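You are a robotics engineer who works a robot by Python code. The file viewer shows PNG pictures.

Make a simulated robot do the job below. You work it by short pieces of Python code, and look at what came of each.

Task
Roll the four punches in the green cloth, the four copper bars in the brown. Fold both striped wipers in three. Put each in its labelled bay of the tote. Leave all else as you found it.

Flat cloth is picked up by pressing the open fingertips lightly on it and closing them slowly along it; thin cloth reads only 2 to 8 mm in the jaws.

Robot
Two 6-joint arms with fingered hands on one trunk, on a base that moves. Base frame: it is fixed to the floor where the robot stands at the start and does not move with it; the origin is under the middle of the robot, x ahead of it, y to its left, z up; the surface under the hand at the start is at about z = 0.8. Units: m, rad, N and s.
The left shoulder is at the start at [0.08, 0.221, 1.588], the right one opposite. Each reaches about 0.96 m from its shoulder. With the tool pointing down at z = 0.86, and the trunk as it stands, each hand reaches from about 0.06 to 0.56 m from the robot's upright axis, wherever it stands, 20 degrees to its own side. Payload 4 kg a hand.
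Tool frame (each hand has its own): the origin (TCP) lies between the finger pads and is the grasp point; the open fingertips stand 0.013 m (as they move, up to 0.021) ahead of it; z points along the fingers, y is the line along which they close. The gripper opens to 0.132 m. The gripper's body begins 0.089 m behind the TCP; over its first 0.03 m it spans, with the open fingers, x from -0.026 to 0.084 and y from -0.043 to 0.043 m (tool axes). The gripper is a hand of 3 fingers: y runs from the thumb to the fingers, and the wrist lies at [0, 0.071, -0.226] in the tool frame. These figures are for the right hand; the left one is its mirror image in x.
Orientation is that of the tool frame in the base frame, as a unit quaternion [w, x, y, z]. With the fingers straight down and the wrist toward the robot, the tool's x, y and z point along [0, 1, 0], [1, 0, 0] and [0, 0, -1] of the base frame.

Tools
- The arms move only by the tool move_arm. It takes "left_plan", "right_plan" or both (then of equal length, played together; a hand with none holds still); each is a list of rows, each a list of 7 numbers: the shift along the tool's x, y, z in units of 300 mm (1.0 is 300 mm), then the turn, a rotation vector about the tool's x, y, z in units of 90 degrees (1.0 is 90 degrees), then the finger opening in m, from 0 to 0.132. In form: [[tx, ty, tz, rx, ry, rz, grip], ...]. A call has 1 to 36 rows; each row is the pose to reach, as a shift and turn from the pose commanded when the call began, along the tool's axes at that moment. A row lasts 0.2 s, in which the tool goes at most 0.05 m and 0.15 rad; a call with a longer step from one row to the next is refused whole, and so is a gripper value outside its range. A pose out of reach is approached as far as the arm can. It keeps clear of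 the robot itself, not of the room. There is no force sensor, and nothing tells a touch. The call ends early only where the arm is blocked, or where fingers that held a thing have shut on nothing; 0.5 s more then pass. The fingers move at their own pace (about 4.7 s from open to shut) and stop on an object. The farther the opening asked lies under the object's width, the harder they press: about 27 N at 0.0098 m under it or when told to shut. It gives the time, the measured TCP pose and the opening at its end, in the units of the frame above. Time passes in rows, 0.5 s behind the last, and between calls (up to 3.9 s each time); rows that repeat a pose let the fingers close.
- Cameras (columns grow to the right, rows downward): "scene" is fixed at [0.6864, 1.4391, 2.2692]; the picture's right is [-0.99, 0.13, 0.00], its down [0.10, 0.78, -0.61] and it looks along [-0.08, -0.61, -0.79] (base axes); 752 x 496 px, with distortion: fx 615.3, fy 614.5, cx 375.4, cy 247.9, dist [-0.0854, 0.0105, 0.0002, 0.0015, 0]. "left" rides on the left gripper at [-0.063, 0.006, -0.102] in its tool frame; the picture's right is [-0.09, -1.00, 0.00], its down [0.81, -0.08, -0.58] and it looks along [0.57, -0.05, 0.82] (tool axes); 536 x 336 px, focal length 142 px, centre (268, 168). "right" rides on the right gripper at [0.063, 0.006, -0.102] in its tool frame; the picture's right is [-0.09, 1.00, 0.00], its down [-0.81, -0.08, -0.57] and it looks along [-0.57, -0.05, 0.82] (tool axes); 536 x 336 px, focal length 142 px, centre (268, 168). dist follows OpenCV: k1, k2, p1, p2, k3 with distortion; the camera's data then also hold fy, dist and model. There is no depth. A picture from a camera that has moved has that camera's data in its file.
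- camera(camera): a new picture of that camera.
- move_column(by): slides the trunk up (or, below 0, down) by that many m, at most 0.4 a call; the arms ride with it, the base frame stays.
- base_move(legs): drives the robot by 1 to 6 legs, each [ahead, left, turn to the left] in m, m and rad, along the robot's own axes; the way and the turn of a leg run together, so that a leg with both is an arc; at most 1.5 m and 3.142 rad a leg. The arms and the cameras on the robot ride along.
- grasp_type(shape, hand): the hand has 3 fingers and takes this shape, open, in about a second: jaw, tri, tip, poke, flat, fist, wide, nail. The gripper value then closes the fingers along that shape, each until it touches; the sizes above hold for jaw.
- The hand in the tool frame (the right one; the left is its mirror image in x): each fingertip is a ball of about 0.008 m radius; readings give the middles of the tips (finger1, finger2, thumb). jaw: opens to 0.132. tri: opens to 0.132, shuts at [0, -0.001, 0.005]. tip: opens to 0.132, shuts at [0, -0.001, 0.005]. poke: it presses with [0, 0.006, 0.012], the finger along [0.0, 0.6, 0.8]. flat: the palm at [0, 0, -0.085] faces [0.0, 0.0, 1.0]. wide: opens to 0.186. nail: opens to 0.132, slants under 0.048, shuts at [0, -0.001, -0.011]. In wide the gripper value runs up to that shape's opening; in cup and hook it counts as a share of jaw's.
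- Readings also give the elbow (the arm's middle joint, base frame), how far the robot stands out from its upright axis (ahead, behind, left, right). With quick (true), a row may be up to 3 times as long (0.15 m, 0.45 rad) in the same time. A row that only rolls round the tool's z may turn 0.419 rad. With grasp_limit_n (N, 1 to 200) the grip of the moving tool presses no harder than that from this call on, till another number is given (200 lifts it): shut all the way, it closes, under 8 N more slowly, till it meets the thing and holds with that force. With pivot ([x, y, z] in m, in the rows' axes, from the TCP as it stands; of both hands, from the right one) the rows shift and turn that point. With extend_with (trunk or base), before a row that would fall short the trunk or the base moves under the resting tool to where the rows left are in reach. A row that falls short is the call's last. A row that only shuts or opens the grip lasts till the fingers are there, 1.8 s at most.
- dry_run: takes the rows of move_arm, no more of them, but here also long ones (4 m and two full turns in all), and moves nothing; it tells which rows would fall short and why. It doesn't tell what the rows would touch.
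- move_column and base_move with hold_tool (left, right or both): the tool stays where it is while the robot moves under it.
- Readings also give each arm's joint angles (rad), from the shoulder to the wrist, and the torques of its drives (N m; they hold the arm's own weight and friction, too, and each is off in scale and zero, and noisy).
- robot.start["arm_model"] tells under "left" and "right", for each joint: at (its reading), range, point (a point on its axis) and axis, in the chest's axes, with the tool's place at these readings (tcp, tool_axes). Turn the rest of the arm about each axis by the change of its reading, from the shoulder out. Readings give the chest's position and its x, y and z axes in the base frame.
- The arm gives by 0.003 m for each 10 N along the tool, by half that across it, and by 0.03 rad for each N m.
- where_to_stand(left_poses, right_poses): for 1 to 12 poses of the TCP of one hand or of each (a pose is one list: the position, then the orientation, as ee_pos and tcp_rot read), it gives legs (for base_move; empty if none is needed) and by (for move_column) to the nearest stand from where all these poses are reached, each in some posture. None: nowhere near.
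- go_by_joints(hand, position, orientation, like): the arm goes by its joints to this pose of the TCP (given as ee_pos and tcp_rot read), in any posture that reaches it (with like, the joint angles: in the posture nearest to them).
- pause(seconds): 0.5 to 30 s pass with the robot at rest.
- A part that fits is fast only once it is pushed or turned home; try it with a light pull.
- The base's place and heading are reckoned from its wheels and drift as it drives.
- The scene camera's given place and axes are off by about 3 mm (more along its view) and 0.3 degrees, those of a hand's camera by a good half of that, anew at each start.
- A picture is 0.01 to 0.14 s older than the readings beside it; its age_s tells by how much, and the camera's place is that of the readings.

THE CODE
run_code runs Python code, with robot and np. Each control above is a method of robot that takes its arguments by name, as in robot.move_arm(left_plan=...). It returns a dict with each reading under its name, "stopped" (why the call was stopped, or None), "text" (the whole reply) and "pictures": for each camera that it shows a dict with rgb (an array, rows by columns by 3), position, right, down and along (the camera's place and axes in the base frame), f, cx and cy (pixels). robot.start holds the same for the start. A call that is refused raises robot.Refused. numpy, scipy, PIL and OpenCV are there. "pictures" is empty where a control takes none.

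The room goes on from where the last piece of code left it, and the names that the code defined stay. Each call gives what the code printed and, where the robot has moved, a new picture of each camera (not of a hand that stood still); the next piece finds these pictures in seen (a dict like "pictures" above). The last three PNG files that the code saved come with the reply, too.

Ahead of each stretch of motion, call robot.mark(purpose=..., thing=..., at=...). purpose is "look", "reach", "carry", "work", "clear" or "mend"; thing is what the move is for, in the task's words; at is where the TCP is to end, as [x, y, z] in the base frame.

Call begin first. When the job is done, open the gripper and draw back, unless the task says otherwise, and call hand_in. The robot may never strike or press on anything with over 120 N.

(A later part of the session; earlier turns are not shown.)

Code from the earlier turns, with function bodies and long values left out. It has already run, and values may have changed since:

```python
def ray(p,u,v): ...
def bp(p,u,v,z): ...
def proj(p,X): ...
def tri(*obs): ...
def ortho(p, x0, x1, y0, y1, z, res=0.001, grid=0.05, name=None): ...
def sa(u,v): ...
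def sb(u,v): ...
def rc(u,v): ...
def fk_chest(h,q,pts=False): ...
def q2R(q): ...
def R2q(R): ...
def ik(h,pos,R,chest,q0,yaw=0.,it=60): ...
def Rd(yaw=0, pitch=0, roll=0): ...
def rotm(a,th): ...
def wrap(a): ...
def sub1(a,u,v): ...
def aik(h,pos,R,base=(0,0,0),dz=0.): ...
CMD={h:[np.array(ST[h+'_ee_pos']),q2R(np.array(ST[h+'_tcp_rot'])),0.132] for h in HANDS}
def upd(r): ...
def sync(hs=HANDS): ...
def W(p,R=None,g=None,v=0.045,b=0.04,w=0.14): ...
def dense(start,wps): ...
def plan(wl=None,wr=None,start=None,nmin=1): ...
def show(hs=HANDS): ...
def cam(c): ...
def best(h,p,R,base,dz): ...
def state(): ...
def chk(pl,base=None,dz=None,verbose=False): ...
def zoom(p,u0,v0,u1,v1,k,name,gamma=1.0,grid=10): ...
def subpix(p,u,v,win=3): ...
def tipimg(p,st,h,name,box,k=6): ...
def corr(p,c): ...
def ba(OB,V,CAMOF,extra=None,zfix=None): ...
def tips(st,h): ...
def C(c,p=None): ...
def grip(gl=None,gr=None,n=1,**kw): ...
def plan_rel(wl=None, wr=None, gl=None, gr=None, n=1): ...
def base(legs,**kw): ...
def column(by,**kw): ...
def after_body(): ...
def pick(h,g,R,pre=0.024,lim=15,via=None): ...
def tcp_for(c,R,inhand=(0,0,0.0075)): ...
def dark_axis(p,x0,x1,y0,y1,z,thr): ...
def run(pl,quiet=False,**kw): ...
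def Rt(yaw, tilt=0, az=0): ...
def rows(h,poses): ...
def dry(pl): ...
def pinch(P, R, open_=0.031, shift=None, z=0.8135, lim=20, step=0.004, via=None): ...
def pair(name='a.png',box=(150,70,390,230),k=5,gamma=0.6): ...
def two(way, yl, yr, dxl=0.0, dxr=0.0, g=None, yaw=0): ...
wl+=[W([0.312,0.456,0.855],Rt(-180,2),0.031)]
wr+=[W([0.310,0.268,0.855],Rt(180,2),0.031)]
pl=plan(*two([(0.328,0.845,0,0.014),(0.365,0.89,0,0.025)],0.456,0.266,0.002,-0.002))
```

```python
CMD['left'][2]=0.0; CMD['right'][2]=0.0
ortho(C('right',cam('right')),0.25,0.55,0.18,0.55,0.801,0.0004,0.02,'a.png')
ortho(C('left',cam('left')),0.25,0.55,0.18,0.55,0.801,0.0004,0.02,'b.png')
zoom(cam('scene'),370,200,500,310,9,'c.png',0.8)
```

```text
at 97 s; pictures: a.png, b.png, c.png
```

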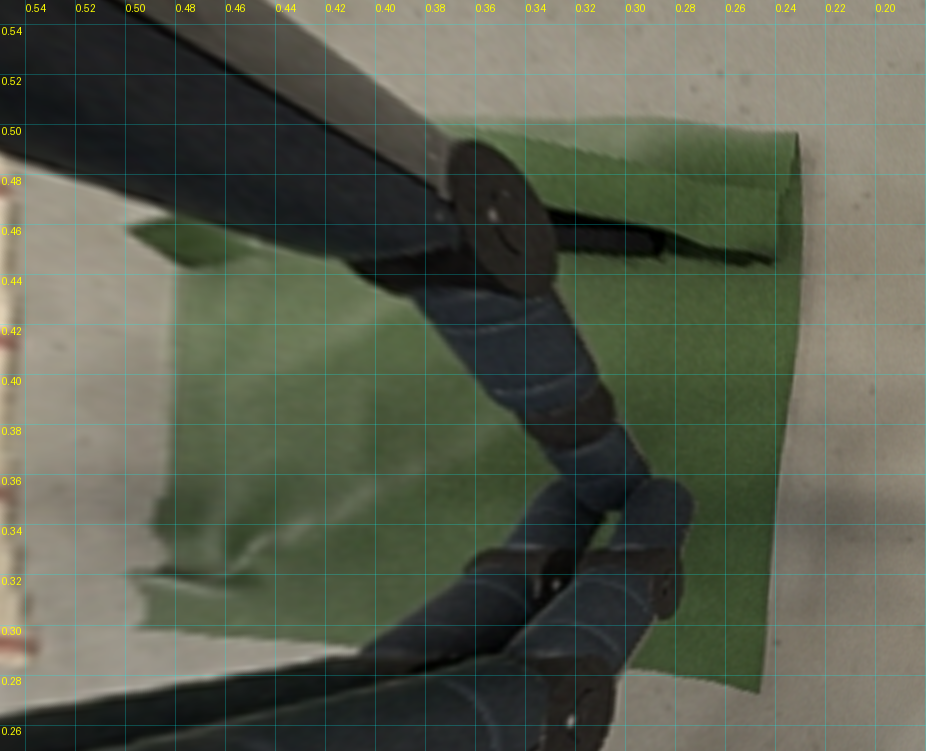

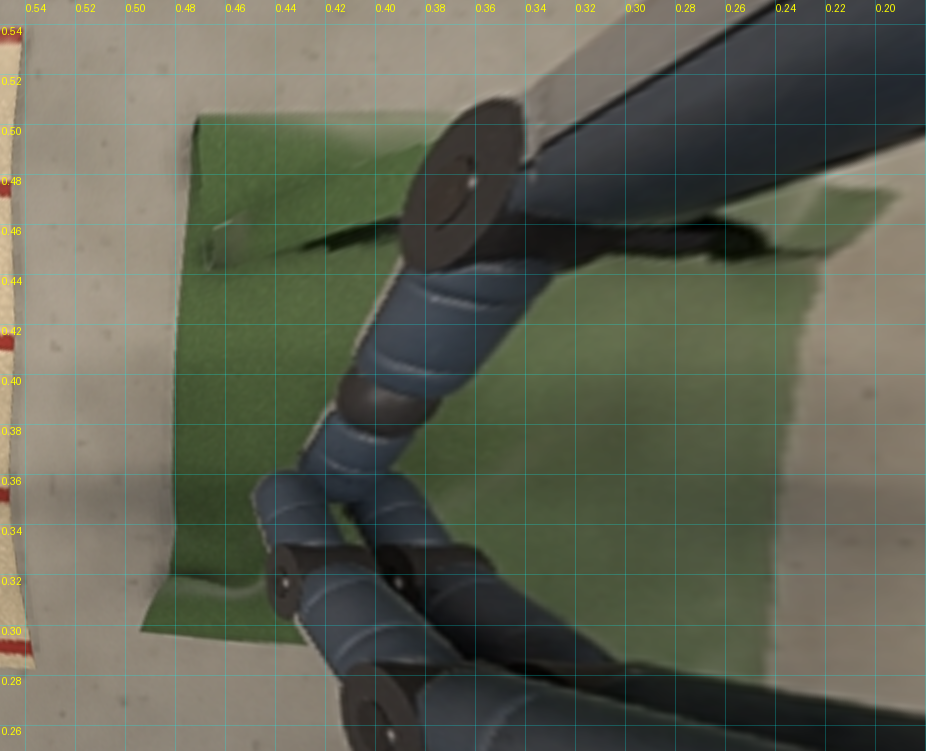

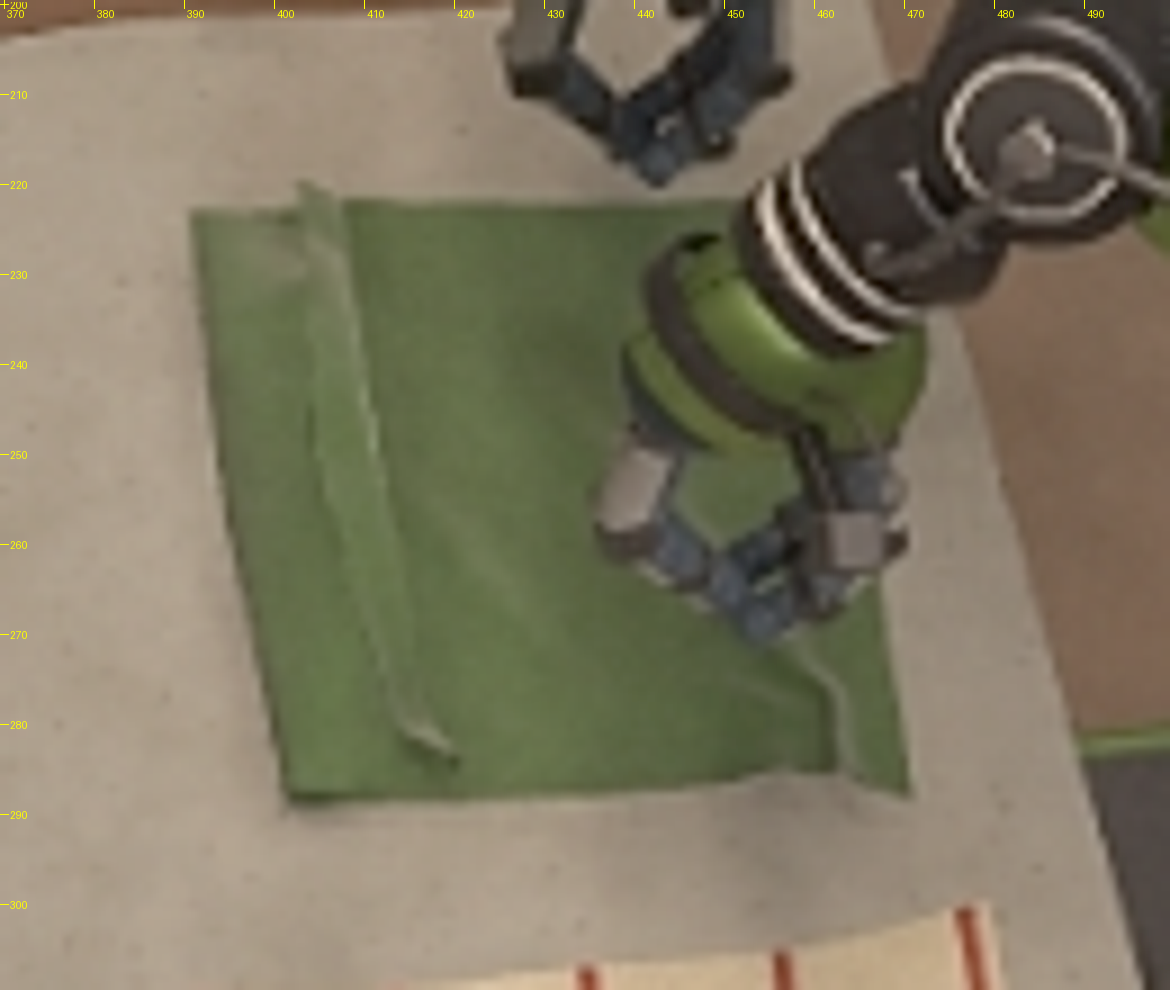

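```python
Rc_,Lc_,Sc_=C('right',cam('right')),C('left',cam('left')),C('scene',cam('scene'))
# hem edge as seen by the right camera (points on the z=0.801 top view), and by the left
re=[(0.473,0.24),(0.479,0.28),(0.486,0.31),(0.495,0.35),(0.499,0.37)]
le=[(0.459,0.465),(0.475,0.43),(0.492,0.385)]
se=[(402.3,220),(402.6,235),(404,252),(408,268),(412.5,280)]
for z in(0.815,0.825,0.835,0.845):
    f=lambda c,p:bp(c,*proj(c,[*p,0.801]),z)[:2].round(3)
    print(z,'R',[tuple(map(float,f(Rc_,p))) for p in re]); print('   L',[tuple(map(float,f(Lc_,p))) for p in le]); print('   S',[tuple(map(float,bp(Sc_,u,v,z)[:2].round(3))) for u,v in se])
zoom(Rc_,130,90,260,240,7,'a.png',0.6); zoom(Lc_,280,110,410,260,7,'b.png',0.6)
```

```text
0.815 R [(0.463, 0.237), (0.468, 0.274), (0.475, 0.301), (0.483, 0.338), (0.487, 0.357)]
   L [(0.45, 0.469), (0.465, 0.437), (0.48, 0.396)]
   S [(0.454, 0.229), (0.462, 0.288), (0.468, 0.353), (0.465, 0.412), (0.459, 0.455)]
0.825 R [(0.455, 0.235), (0.461, 0.269), (0.467, 0.295), (0.474, 0.33), (0.478, 0.347)]
   L [(0.444, 0.472), (0.458, 0.442), (0.472, 0.403)]
   S [(0.456, 0.237), (0.464, 0.296), (0.469, 0.36), (0.466, 0.419), (0.46, 0.462)]
0.835 R [(0.448, 0.233), (0.453, 0.265), (0.458, 0.289), (0.466, 0.321), (0.469, 0.337)]
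   L [(0.437, 0.475), (0.45, 0.447), (0.464, 0.411)]
   S [(0.457, 0.246), (0.465, 0.304), (0.471, 0.368), (0.468, 0.426), (0.462, 0.469)]
0.845 R [(0.441, 0.23), (0.445, 0.26), (0.45, 0.283), (0.457, 0.313), (0.46, 0.328)]
   L [(0.431, 0.478), (0.443, 0.452), (0.456, 0.418)]
   S [(0.459, 0.254), (0.467, 0.312), (0.472, 0.375), (0.469, 0.433), (0.463, 0.476)]
at 97 s; pictures: a.png, b.png
```

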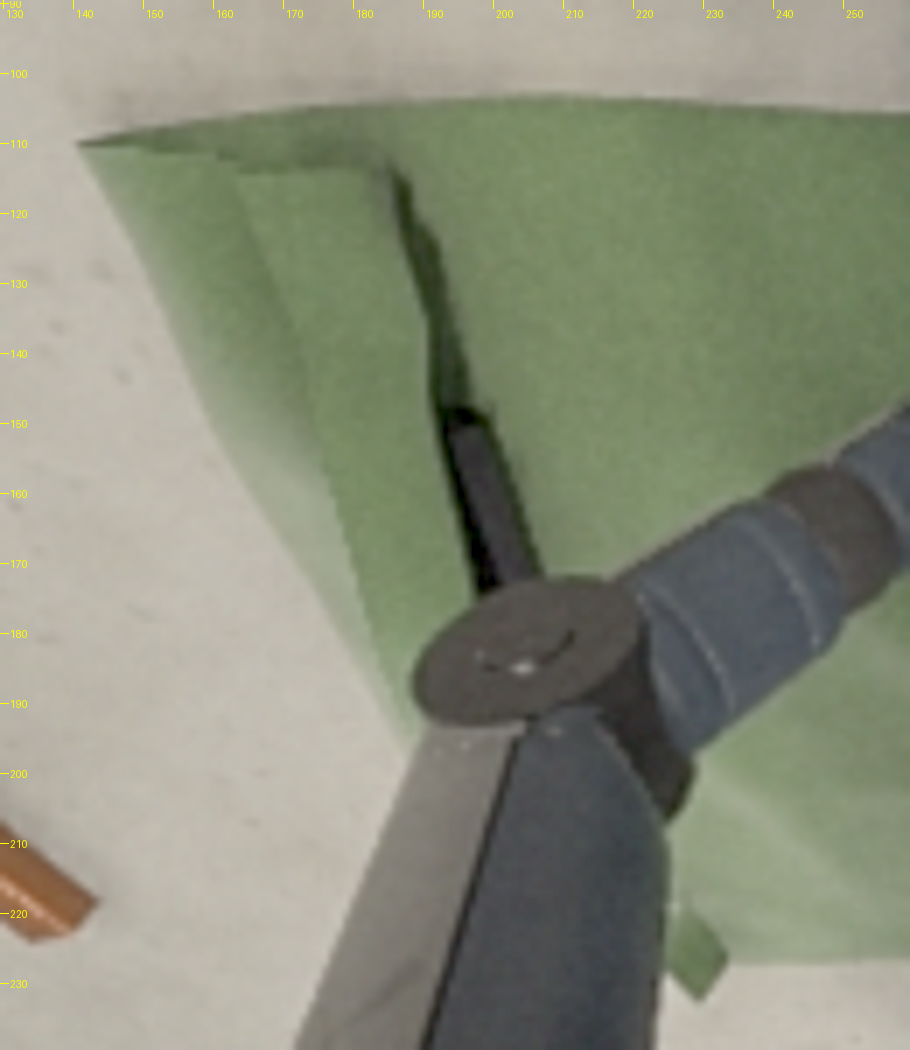

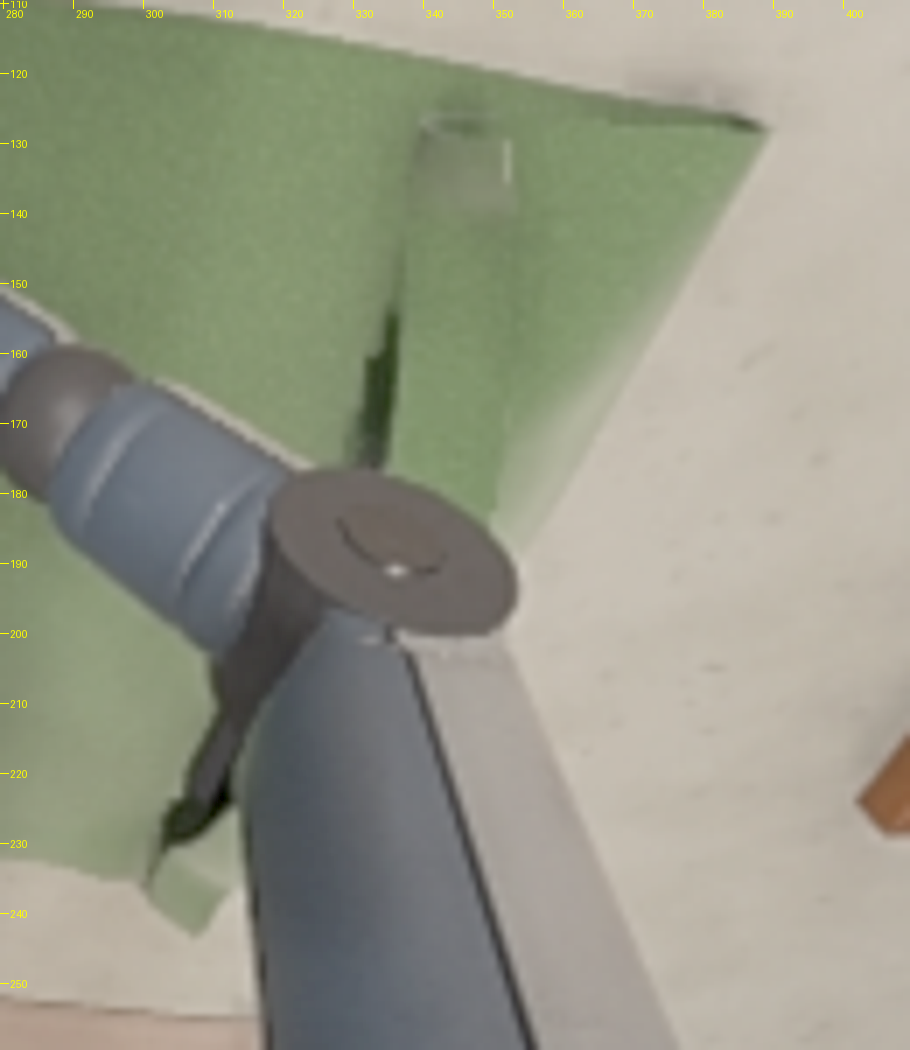

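```python
robot.mark(purpose='work',thing='smooth the first flap of the green cloth down',at=[0.385,0.262,0.824])
pl=plan(*two([(0.43,0.868,0,0.04),(0.450,0.845,0,0.02),(0.449,0.8235,0,0.01),(0.415,0.826,0,0.012),(0.38,0.823,0,0.014)],0.443,0.260,0.0,0.0,g=0.05))
chk(pl); r=run(pl)
pair(box=(130,60,410,280),k=4)
zoom(cam('scene'),370,200,500,310,9,'c.png',0.8)
```

```text
left N 16 min margin 0.36 at 7 max joint step 0.06 end q [-0.54 -0.3   0.    1.9  -0.4  -1.01 -2.49]
right N 16 min margin 0.32 at 7 max joint step 0.06 end q [-0.49 -0.33  0.    1.92 -0.38 -0.99 -2.54]
rows 16
left pos [0.3796, 0.4431, 0.824] err mm [-0.4  0.1  1. ] rot err [-0.2 -0.1 -0.2] grip 0.0495 q [-0.522, -0.309, 0.0, 1.906, -0.387, -0.998, -2.51] tips [[-0.0118, 0.0332, 0.0051], [0.0122, 0.0328, 0.0052], [0.0003, -0.0345, 0.0036]] tq [0.29, 2.74, -0.44, 6.89, -0.28, 0.31, 0.05]
right pos [0.3801, 0.2598, 0.8236] err mm [ 0.1 -0.2  0.6] rot err [ 0.2 -0.   0.2] grip 0.0495 q [-0.494, -0.316, 0.0, 1.911, -0.37, -0.988, -2.539] tips [[0.0114, 0.033, 0.0052], [-0.0118, 0.0331, 0.0047], [0.0, -0.0346, 0.0042]] tq [1.54, 3.22, -3.01, 6.74, -0.63, 0.26, -0.2]
t 100.8 base [-0.0008, 0.3566, 0.005] chest [-0.0011, 0.3554, 1.4475] stopped None
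at 101 s; pictures: scene, right, left, a.png, c.png
```

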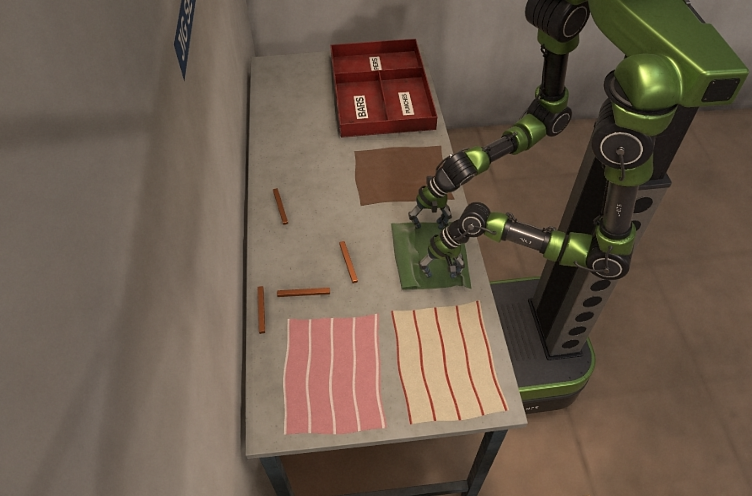

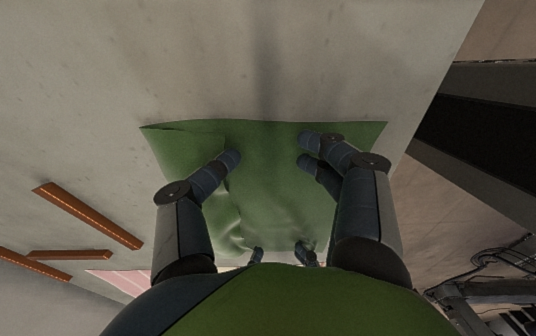

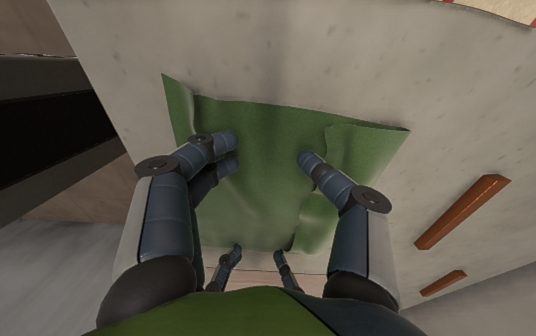

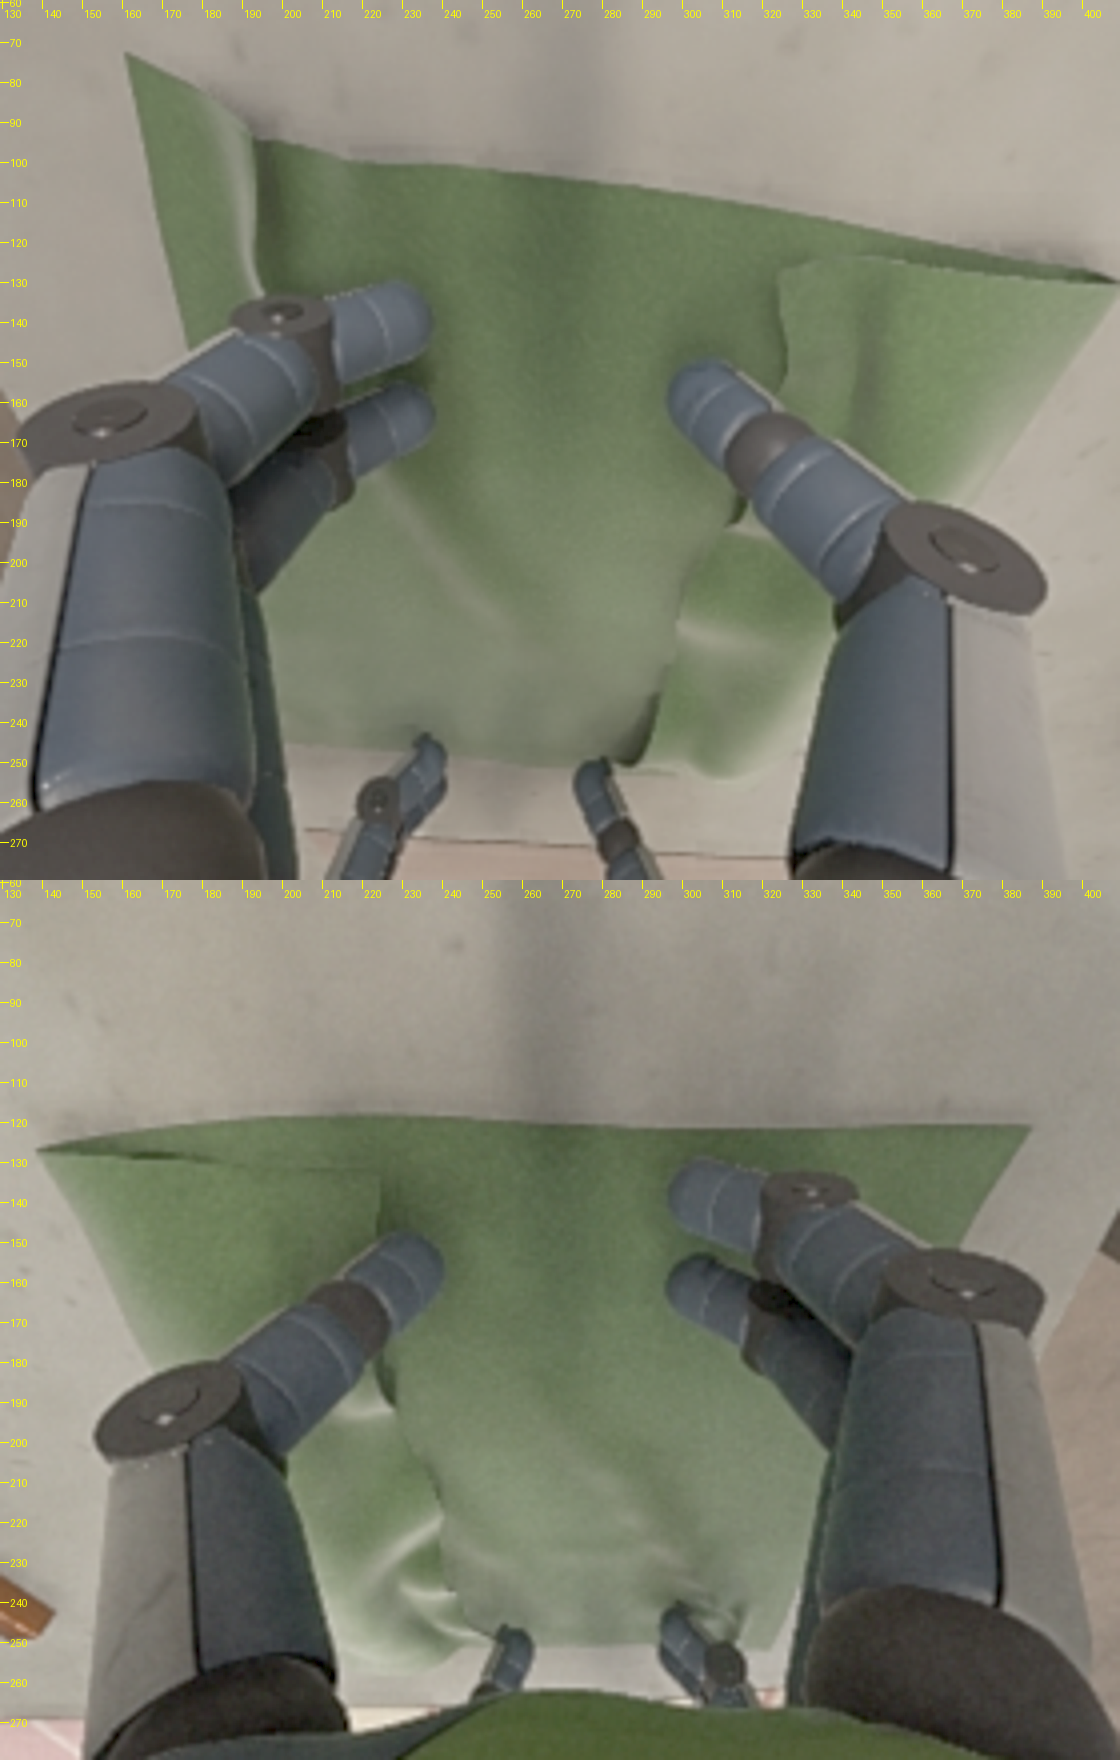

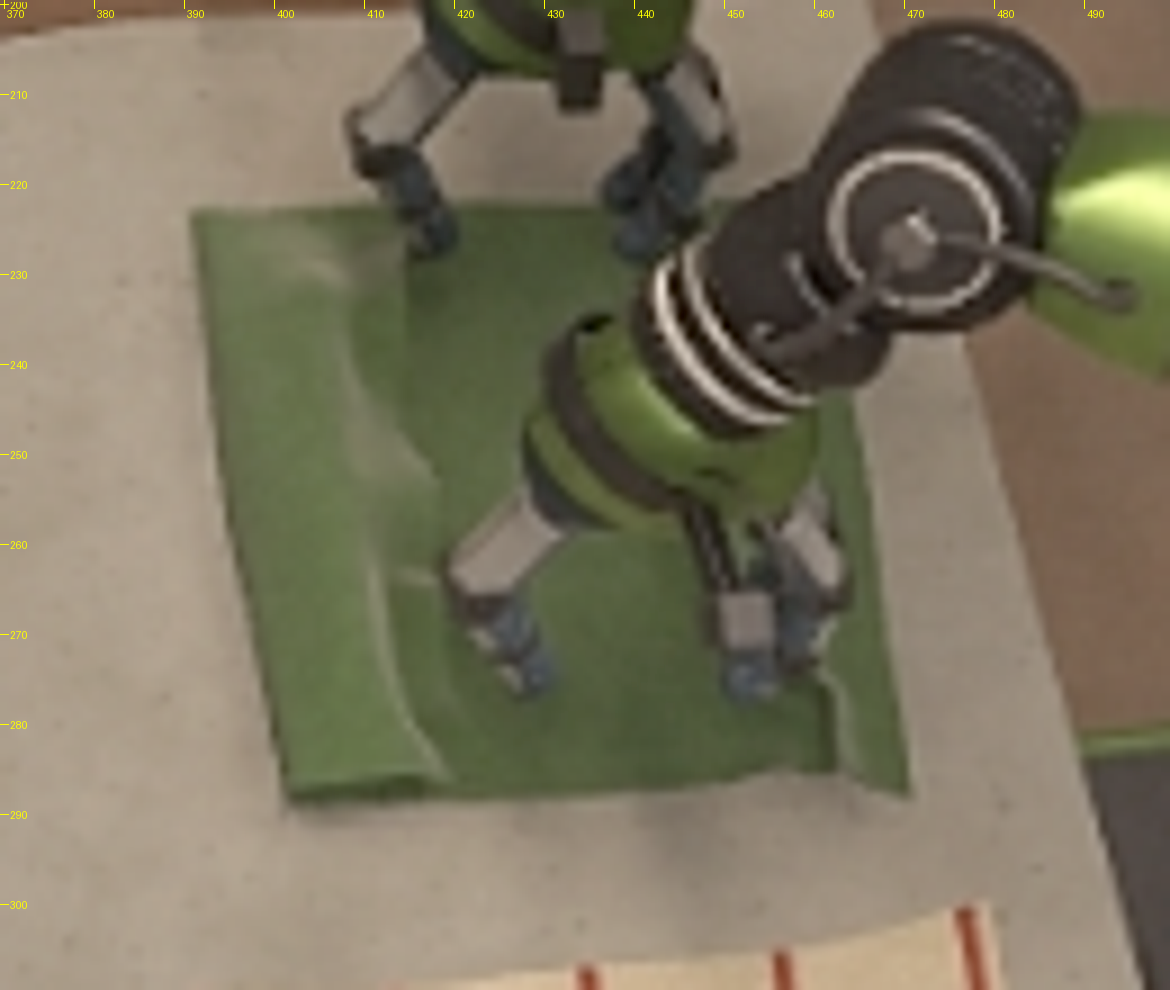

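```python
def pinch(P,R,open_=0.05,shift=None,z=0.812,lim=20,step=0.0033,via=None,up=0.012):
    w={h:(via or {}).get(h,[])+[W([*P[h],z+up],R[h],open_,b=0.008,v=0.03),W([*P[h],z],None,open_,v=0.008)] for h in P}
    pl=plan(w.get('left'),w.get('right')); n=int(np.floor(open_/step))
    for h in P:
        s=np.r_[shift[h],0] if shift else np.zeros(3); p=np.array([*P[h],z])
        pl[h].append([p,R[h],open_])
        for k in range(1,n+1): pl[h].append([p+s*k/n,R[h],open_*(1-k/n)])
        pl[h].append([p+s,R[h],0.0])
    return run(pl,grasp_limit_n=lim)
robot.mark(purpose='mend',thing='near edge of the green cloth, missed at the first try',at=[0.320,0.276,0.812])
r=pinch({'left':(0.334,0.458),'right':(0.320,0.276)},{'left':Rd(-180,1),'right':Rd(180,1)},shift={'left':(0.010,0),'right':(0.016,0)},up=0.016)
pair(box=(130,50,410,270),k=4)
```

```text
rows 22
left pos [0.343, 0.4582, 0.8129] err mm [-1.   0.2  0.9] rot err [-0.   0.1 -0.2] grip 0.0093 q [-0.536, -0.398, 0.0, 1.941, -0.396, -0.974, -2.478] tips [[-0.0119, 0.0078, 0.003], [0.0119, 0.0071, 0.0029], [-0.0006, -0.0056, 0.0002]] tq [-0.09, 0.88, -0.64, 5.77, -0.45, 0.28, 0.14]
right pos [0.3353, 0.276, 0.8132] err mm [-0.7  0.   1.2] rot err [-0.3 -0.4  0.2] grip 0.0066 q [-0.646, -0.382, 0.0, 1.93, -0.464, -1.023, -2.363] tips [[0.0117, 0.0065, 0.0033], [-0.0117, 0.0067, 0.0047], [-0.0003, -0.0035, -0.0001]] tq [1.56, 1.74, -3.02, 6.54, -0.79, 0.14, -0.17]
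t 105.5 base [-0.0008, 0.3566, 0.005] chest [-0.0016, 0.3554, 1.4475] stopped None
at 106 s; pictures: scene, right, left, a.png
```

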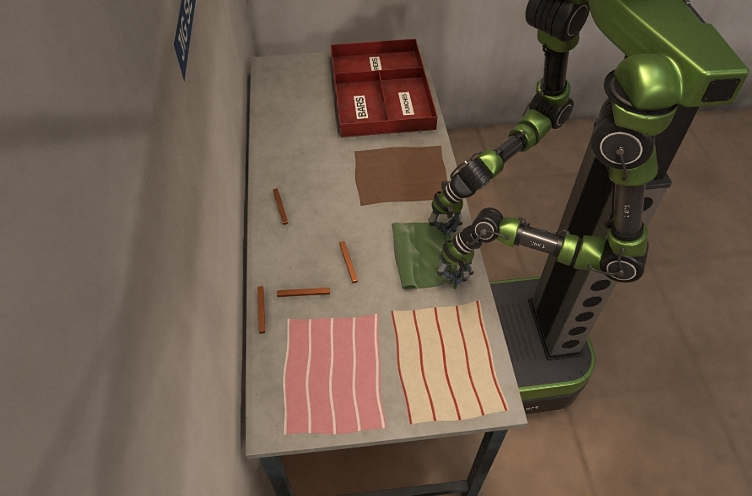

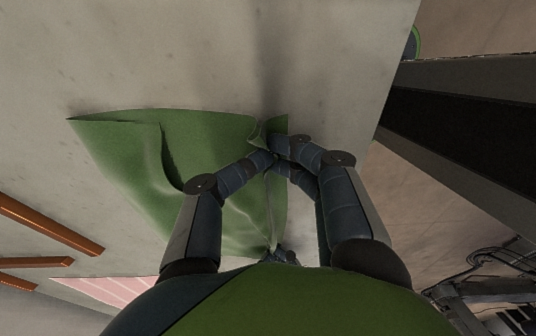

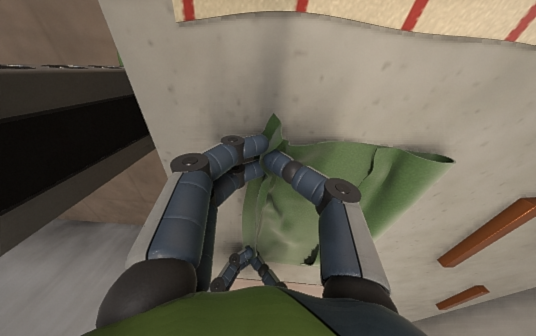

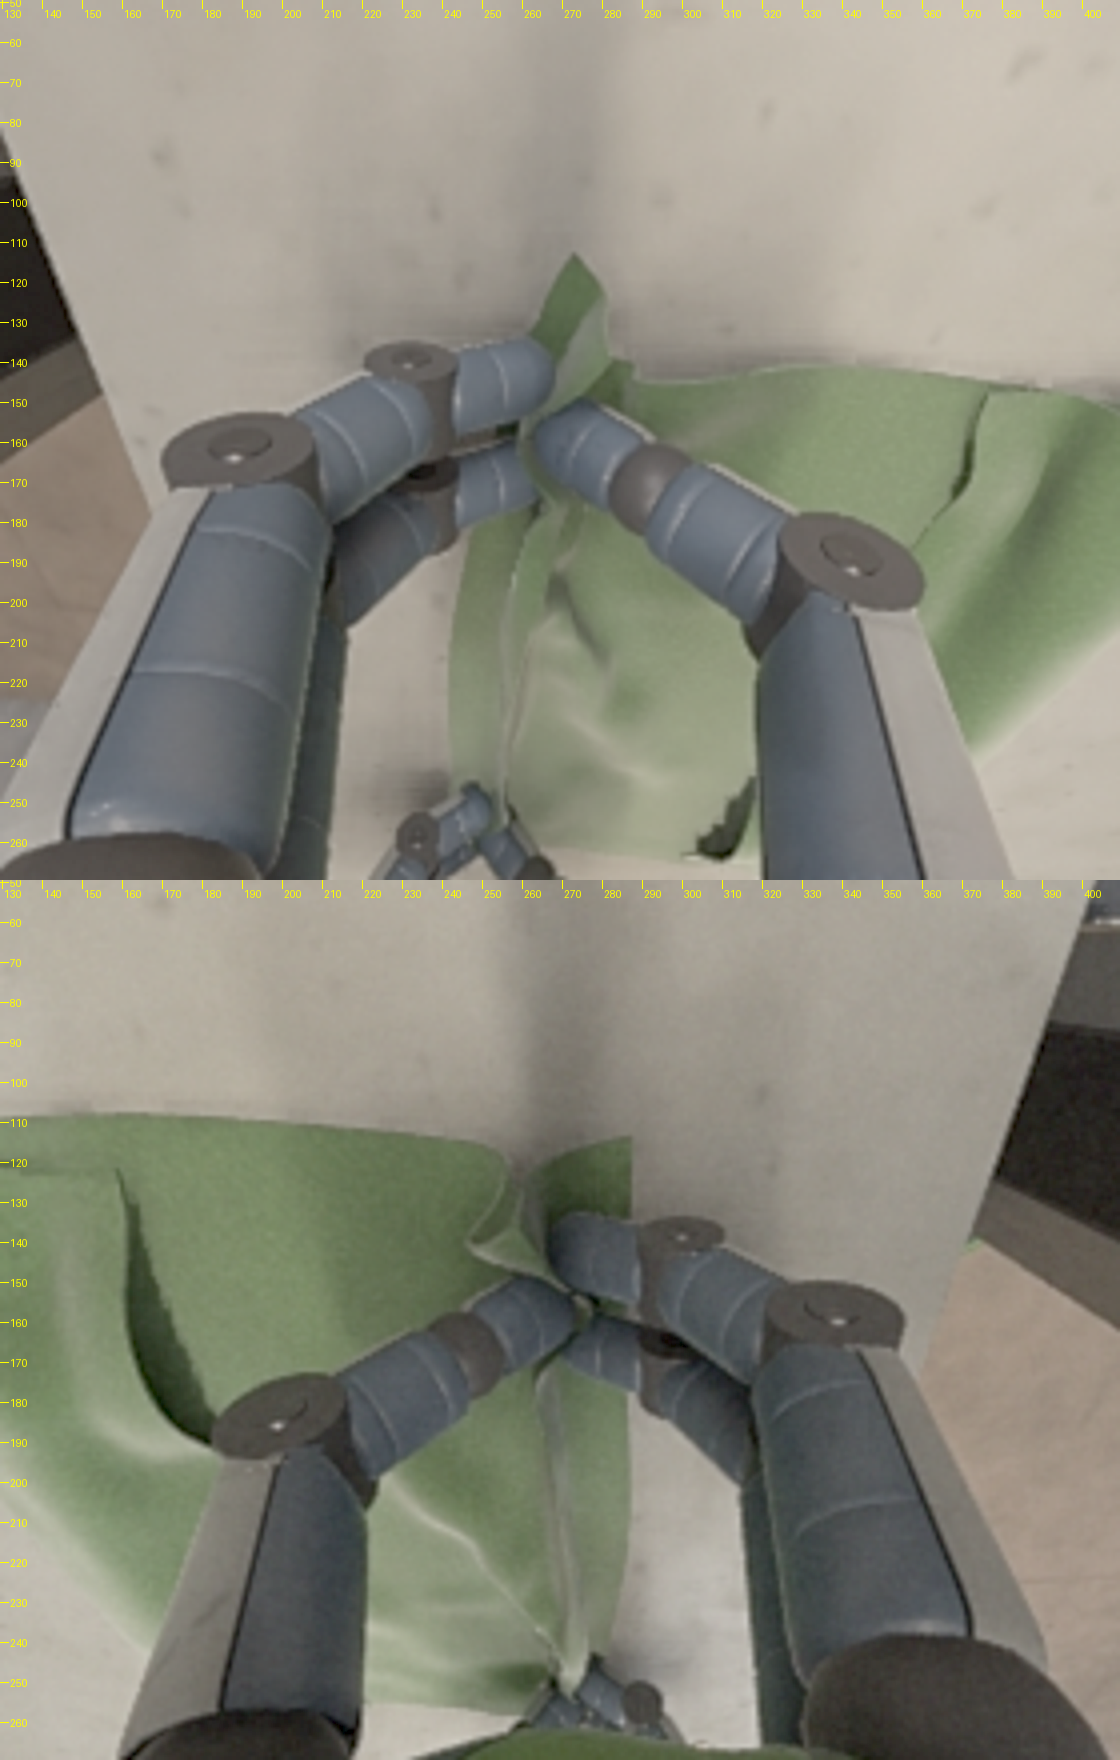

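```python
robot.mark(purpose='work',thing='roll the green cloth: long end over the punches',at=[0.533,0.262,0.824])
wl,wr=two([(0.350,0.845,0,0.014),(0.388,0.886,-2,0.022),(0.442,0.903,-6,0.022),(0.50,0.880,-10,0.022),(0.533,0.826,-12,0.014)],0.456,0.274,0.003,-0.003)
for i,dy in enumerate((0,0.002,0.005,0.009,0.012)): wl[i]['p'][1]-=dy; wr[i]['p'][1]-=dy
pl=plan(wl,wr); chk(pl); r=run(pl)
pair(box=(130,50,410,270),k=4)
zoom(cam('scene'),350,200,480,310,9,'c.png',0.8)
```

```text
left N 16 min margin 0.19 at 11 max joint step 0.09 end q [-0.31  0.2   0.    1.4  -0.15 -1.14 -2.81]
right N 16 min margin 0.17 at 15 max joint step 0.08 end q [-0.28  0.17  0.    1.45 -0.15 -1.15 -2.83]
rows 16
left pos [0.5359, 0.4439, 0.8259] err mm [-0.1 -0.1 -0.1] rot err [ 0.3  0.2 -0.2] grip 0.0069 q [-0.298, 0.197, 0.0, 1.414, -0.155, -1.145, -2.817] tips [[-0.0123, 0.008, 0.0041], [0.0119, 0.0071, 0.0029], [0.0, -0.0054, 0.0007]] tq [-0.05, 11.51, -0.49, 6.84, -0.31, 0.36, 0.16]
right pos [0.5298, 0.2617, 0.8257] err mm [-0.2 -0.3 -0.3] rot err [-0.2 -0.2  0.1] grip 0.0045 q [-0.291, 0.173, 0.0, 1.445, -0.152, -1.145, -2.824] tips [[0.0119, 0.0067, 0.0041], [-0.0117, 0.0067, 0.0047], [0.0, -0.0039, 0.002]] tq [1.54, 12.36, -3.04, 6.95, -0.68, 0.3, -0.1]
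t 109.5 base [-0.0008, 0.3566, 0.005] chest [0.0016, 0.3553, 1.4475] stopped None
at 109 s; pictures: scene, right, left, a.png, c.png
```

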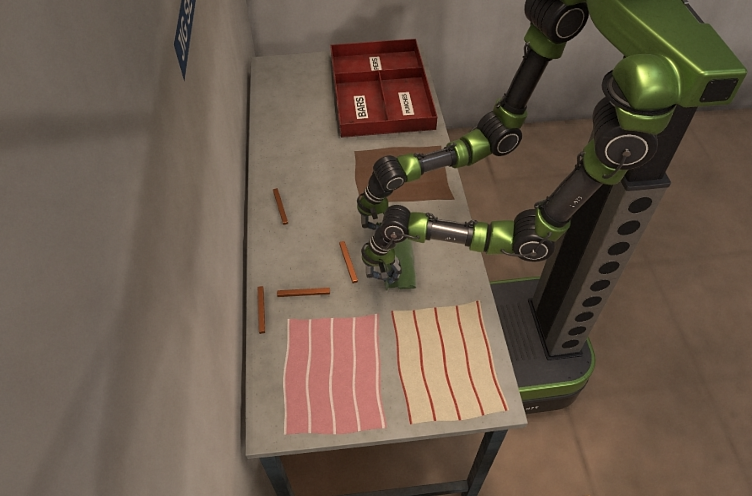

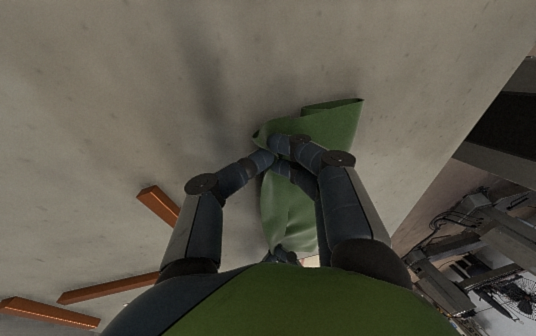

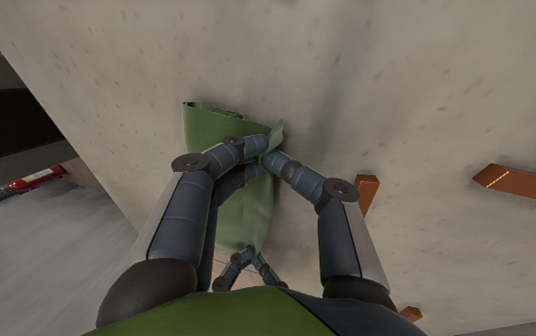

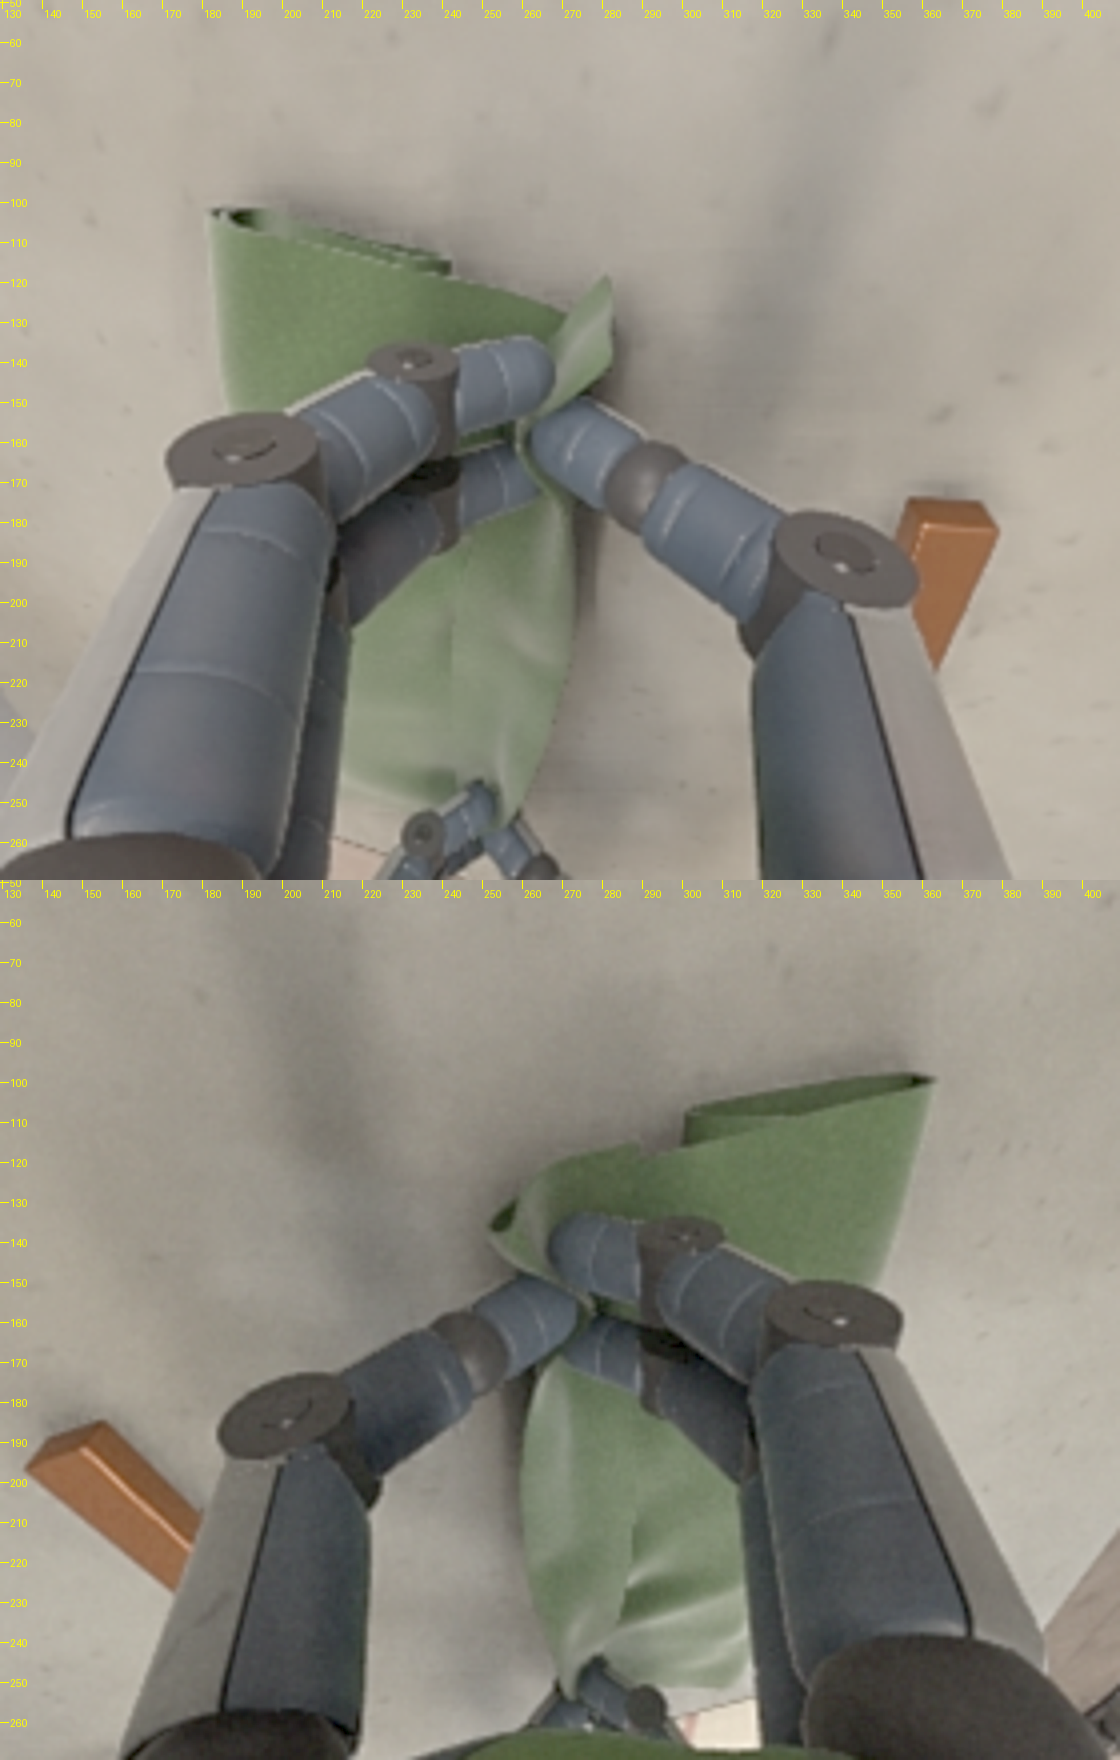

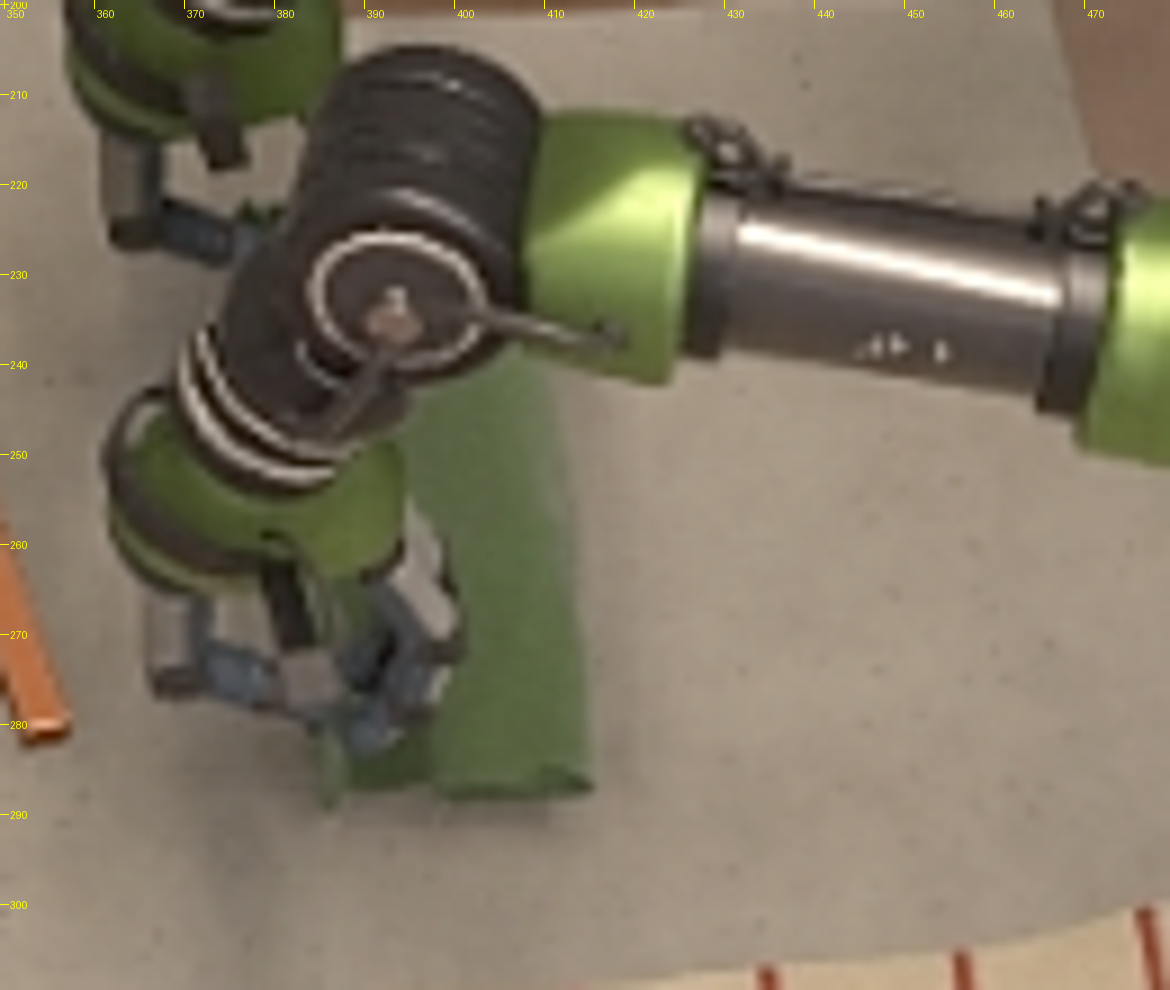

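```python
robot.mark(purpose='clear',thing='long end of the green cloth',at=[0.525,0.258,0.86])
r=run(plan(*two([(0.538,0.819,-8,0.008)],0.444,0.262,0.003,-0.003)),quiet=True)
r=grip(0.022,0.022,quiet=True)
pl=plan(*two([(0.542,0.838,-4,0.015),(0.528,0.866,0,0.02)],0.450,0.256,0.003,-0.003,g=0.05))
r=run(pl)
pair(box=(130,50,410,270),k=4)
ortho(C('right',cam('right')),0.42,0.62,0.18,0.55,0.803,0.0003,0.02,'b.png')
ortho(C('left',cam('left')),0.42,0.62,0.18,0.55,0.803,0.0003,0.02,'c.png')
```

```text
rows 6
left pos [0.5307, 0.45, 0.8657] err mm [-0.3  0.  -0.3] rot err [-0.1  0.2 -0.1] grip 0.0483 q [-0.319, 0.051, 0.0, 1.681, -0.229, -1.072, -2.782] tips [[-0.0127, 0.033, 0.0048], [0.0115, 0.0337, 0.0063], [-0.0003, -0.0341, 0.0051]] tq [0.14, 9.99, -0.36, 6.17, -0.19, 0.29, 0.06]
right pos [0.5251, 0.256, 0.8659] err mm [ 0.1  0.  -0.1] rot err [0.  0.  0.2] grip 0.0507 q [-0.312, 0.031, 0.0, 1.703, -0.227, -1.068, -2.789] tips [[0.0117, 0.0334, 0.0048], [-0.0116, 0.0332, 0.0047], [-0.0003, -0.0339, 0.0041]] tq [1.75, 10.49, -2.92, 6.72, -0.56, 0.28, -0.2]
t 113.1 base [-0.0008, 0.3566, 0.005] chest [0.0007, 0.3554, 1.4475] stopped None
at 113 s; pictures: scene, right, left, a.png, b.png, c.png
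```

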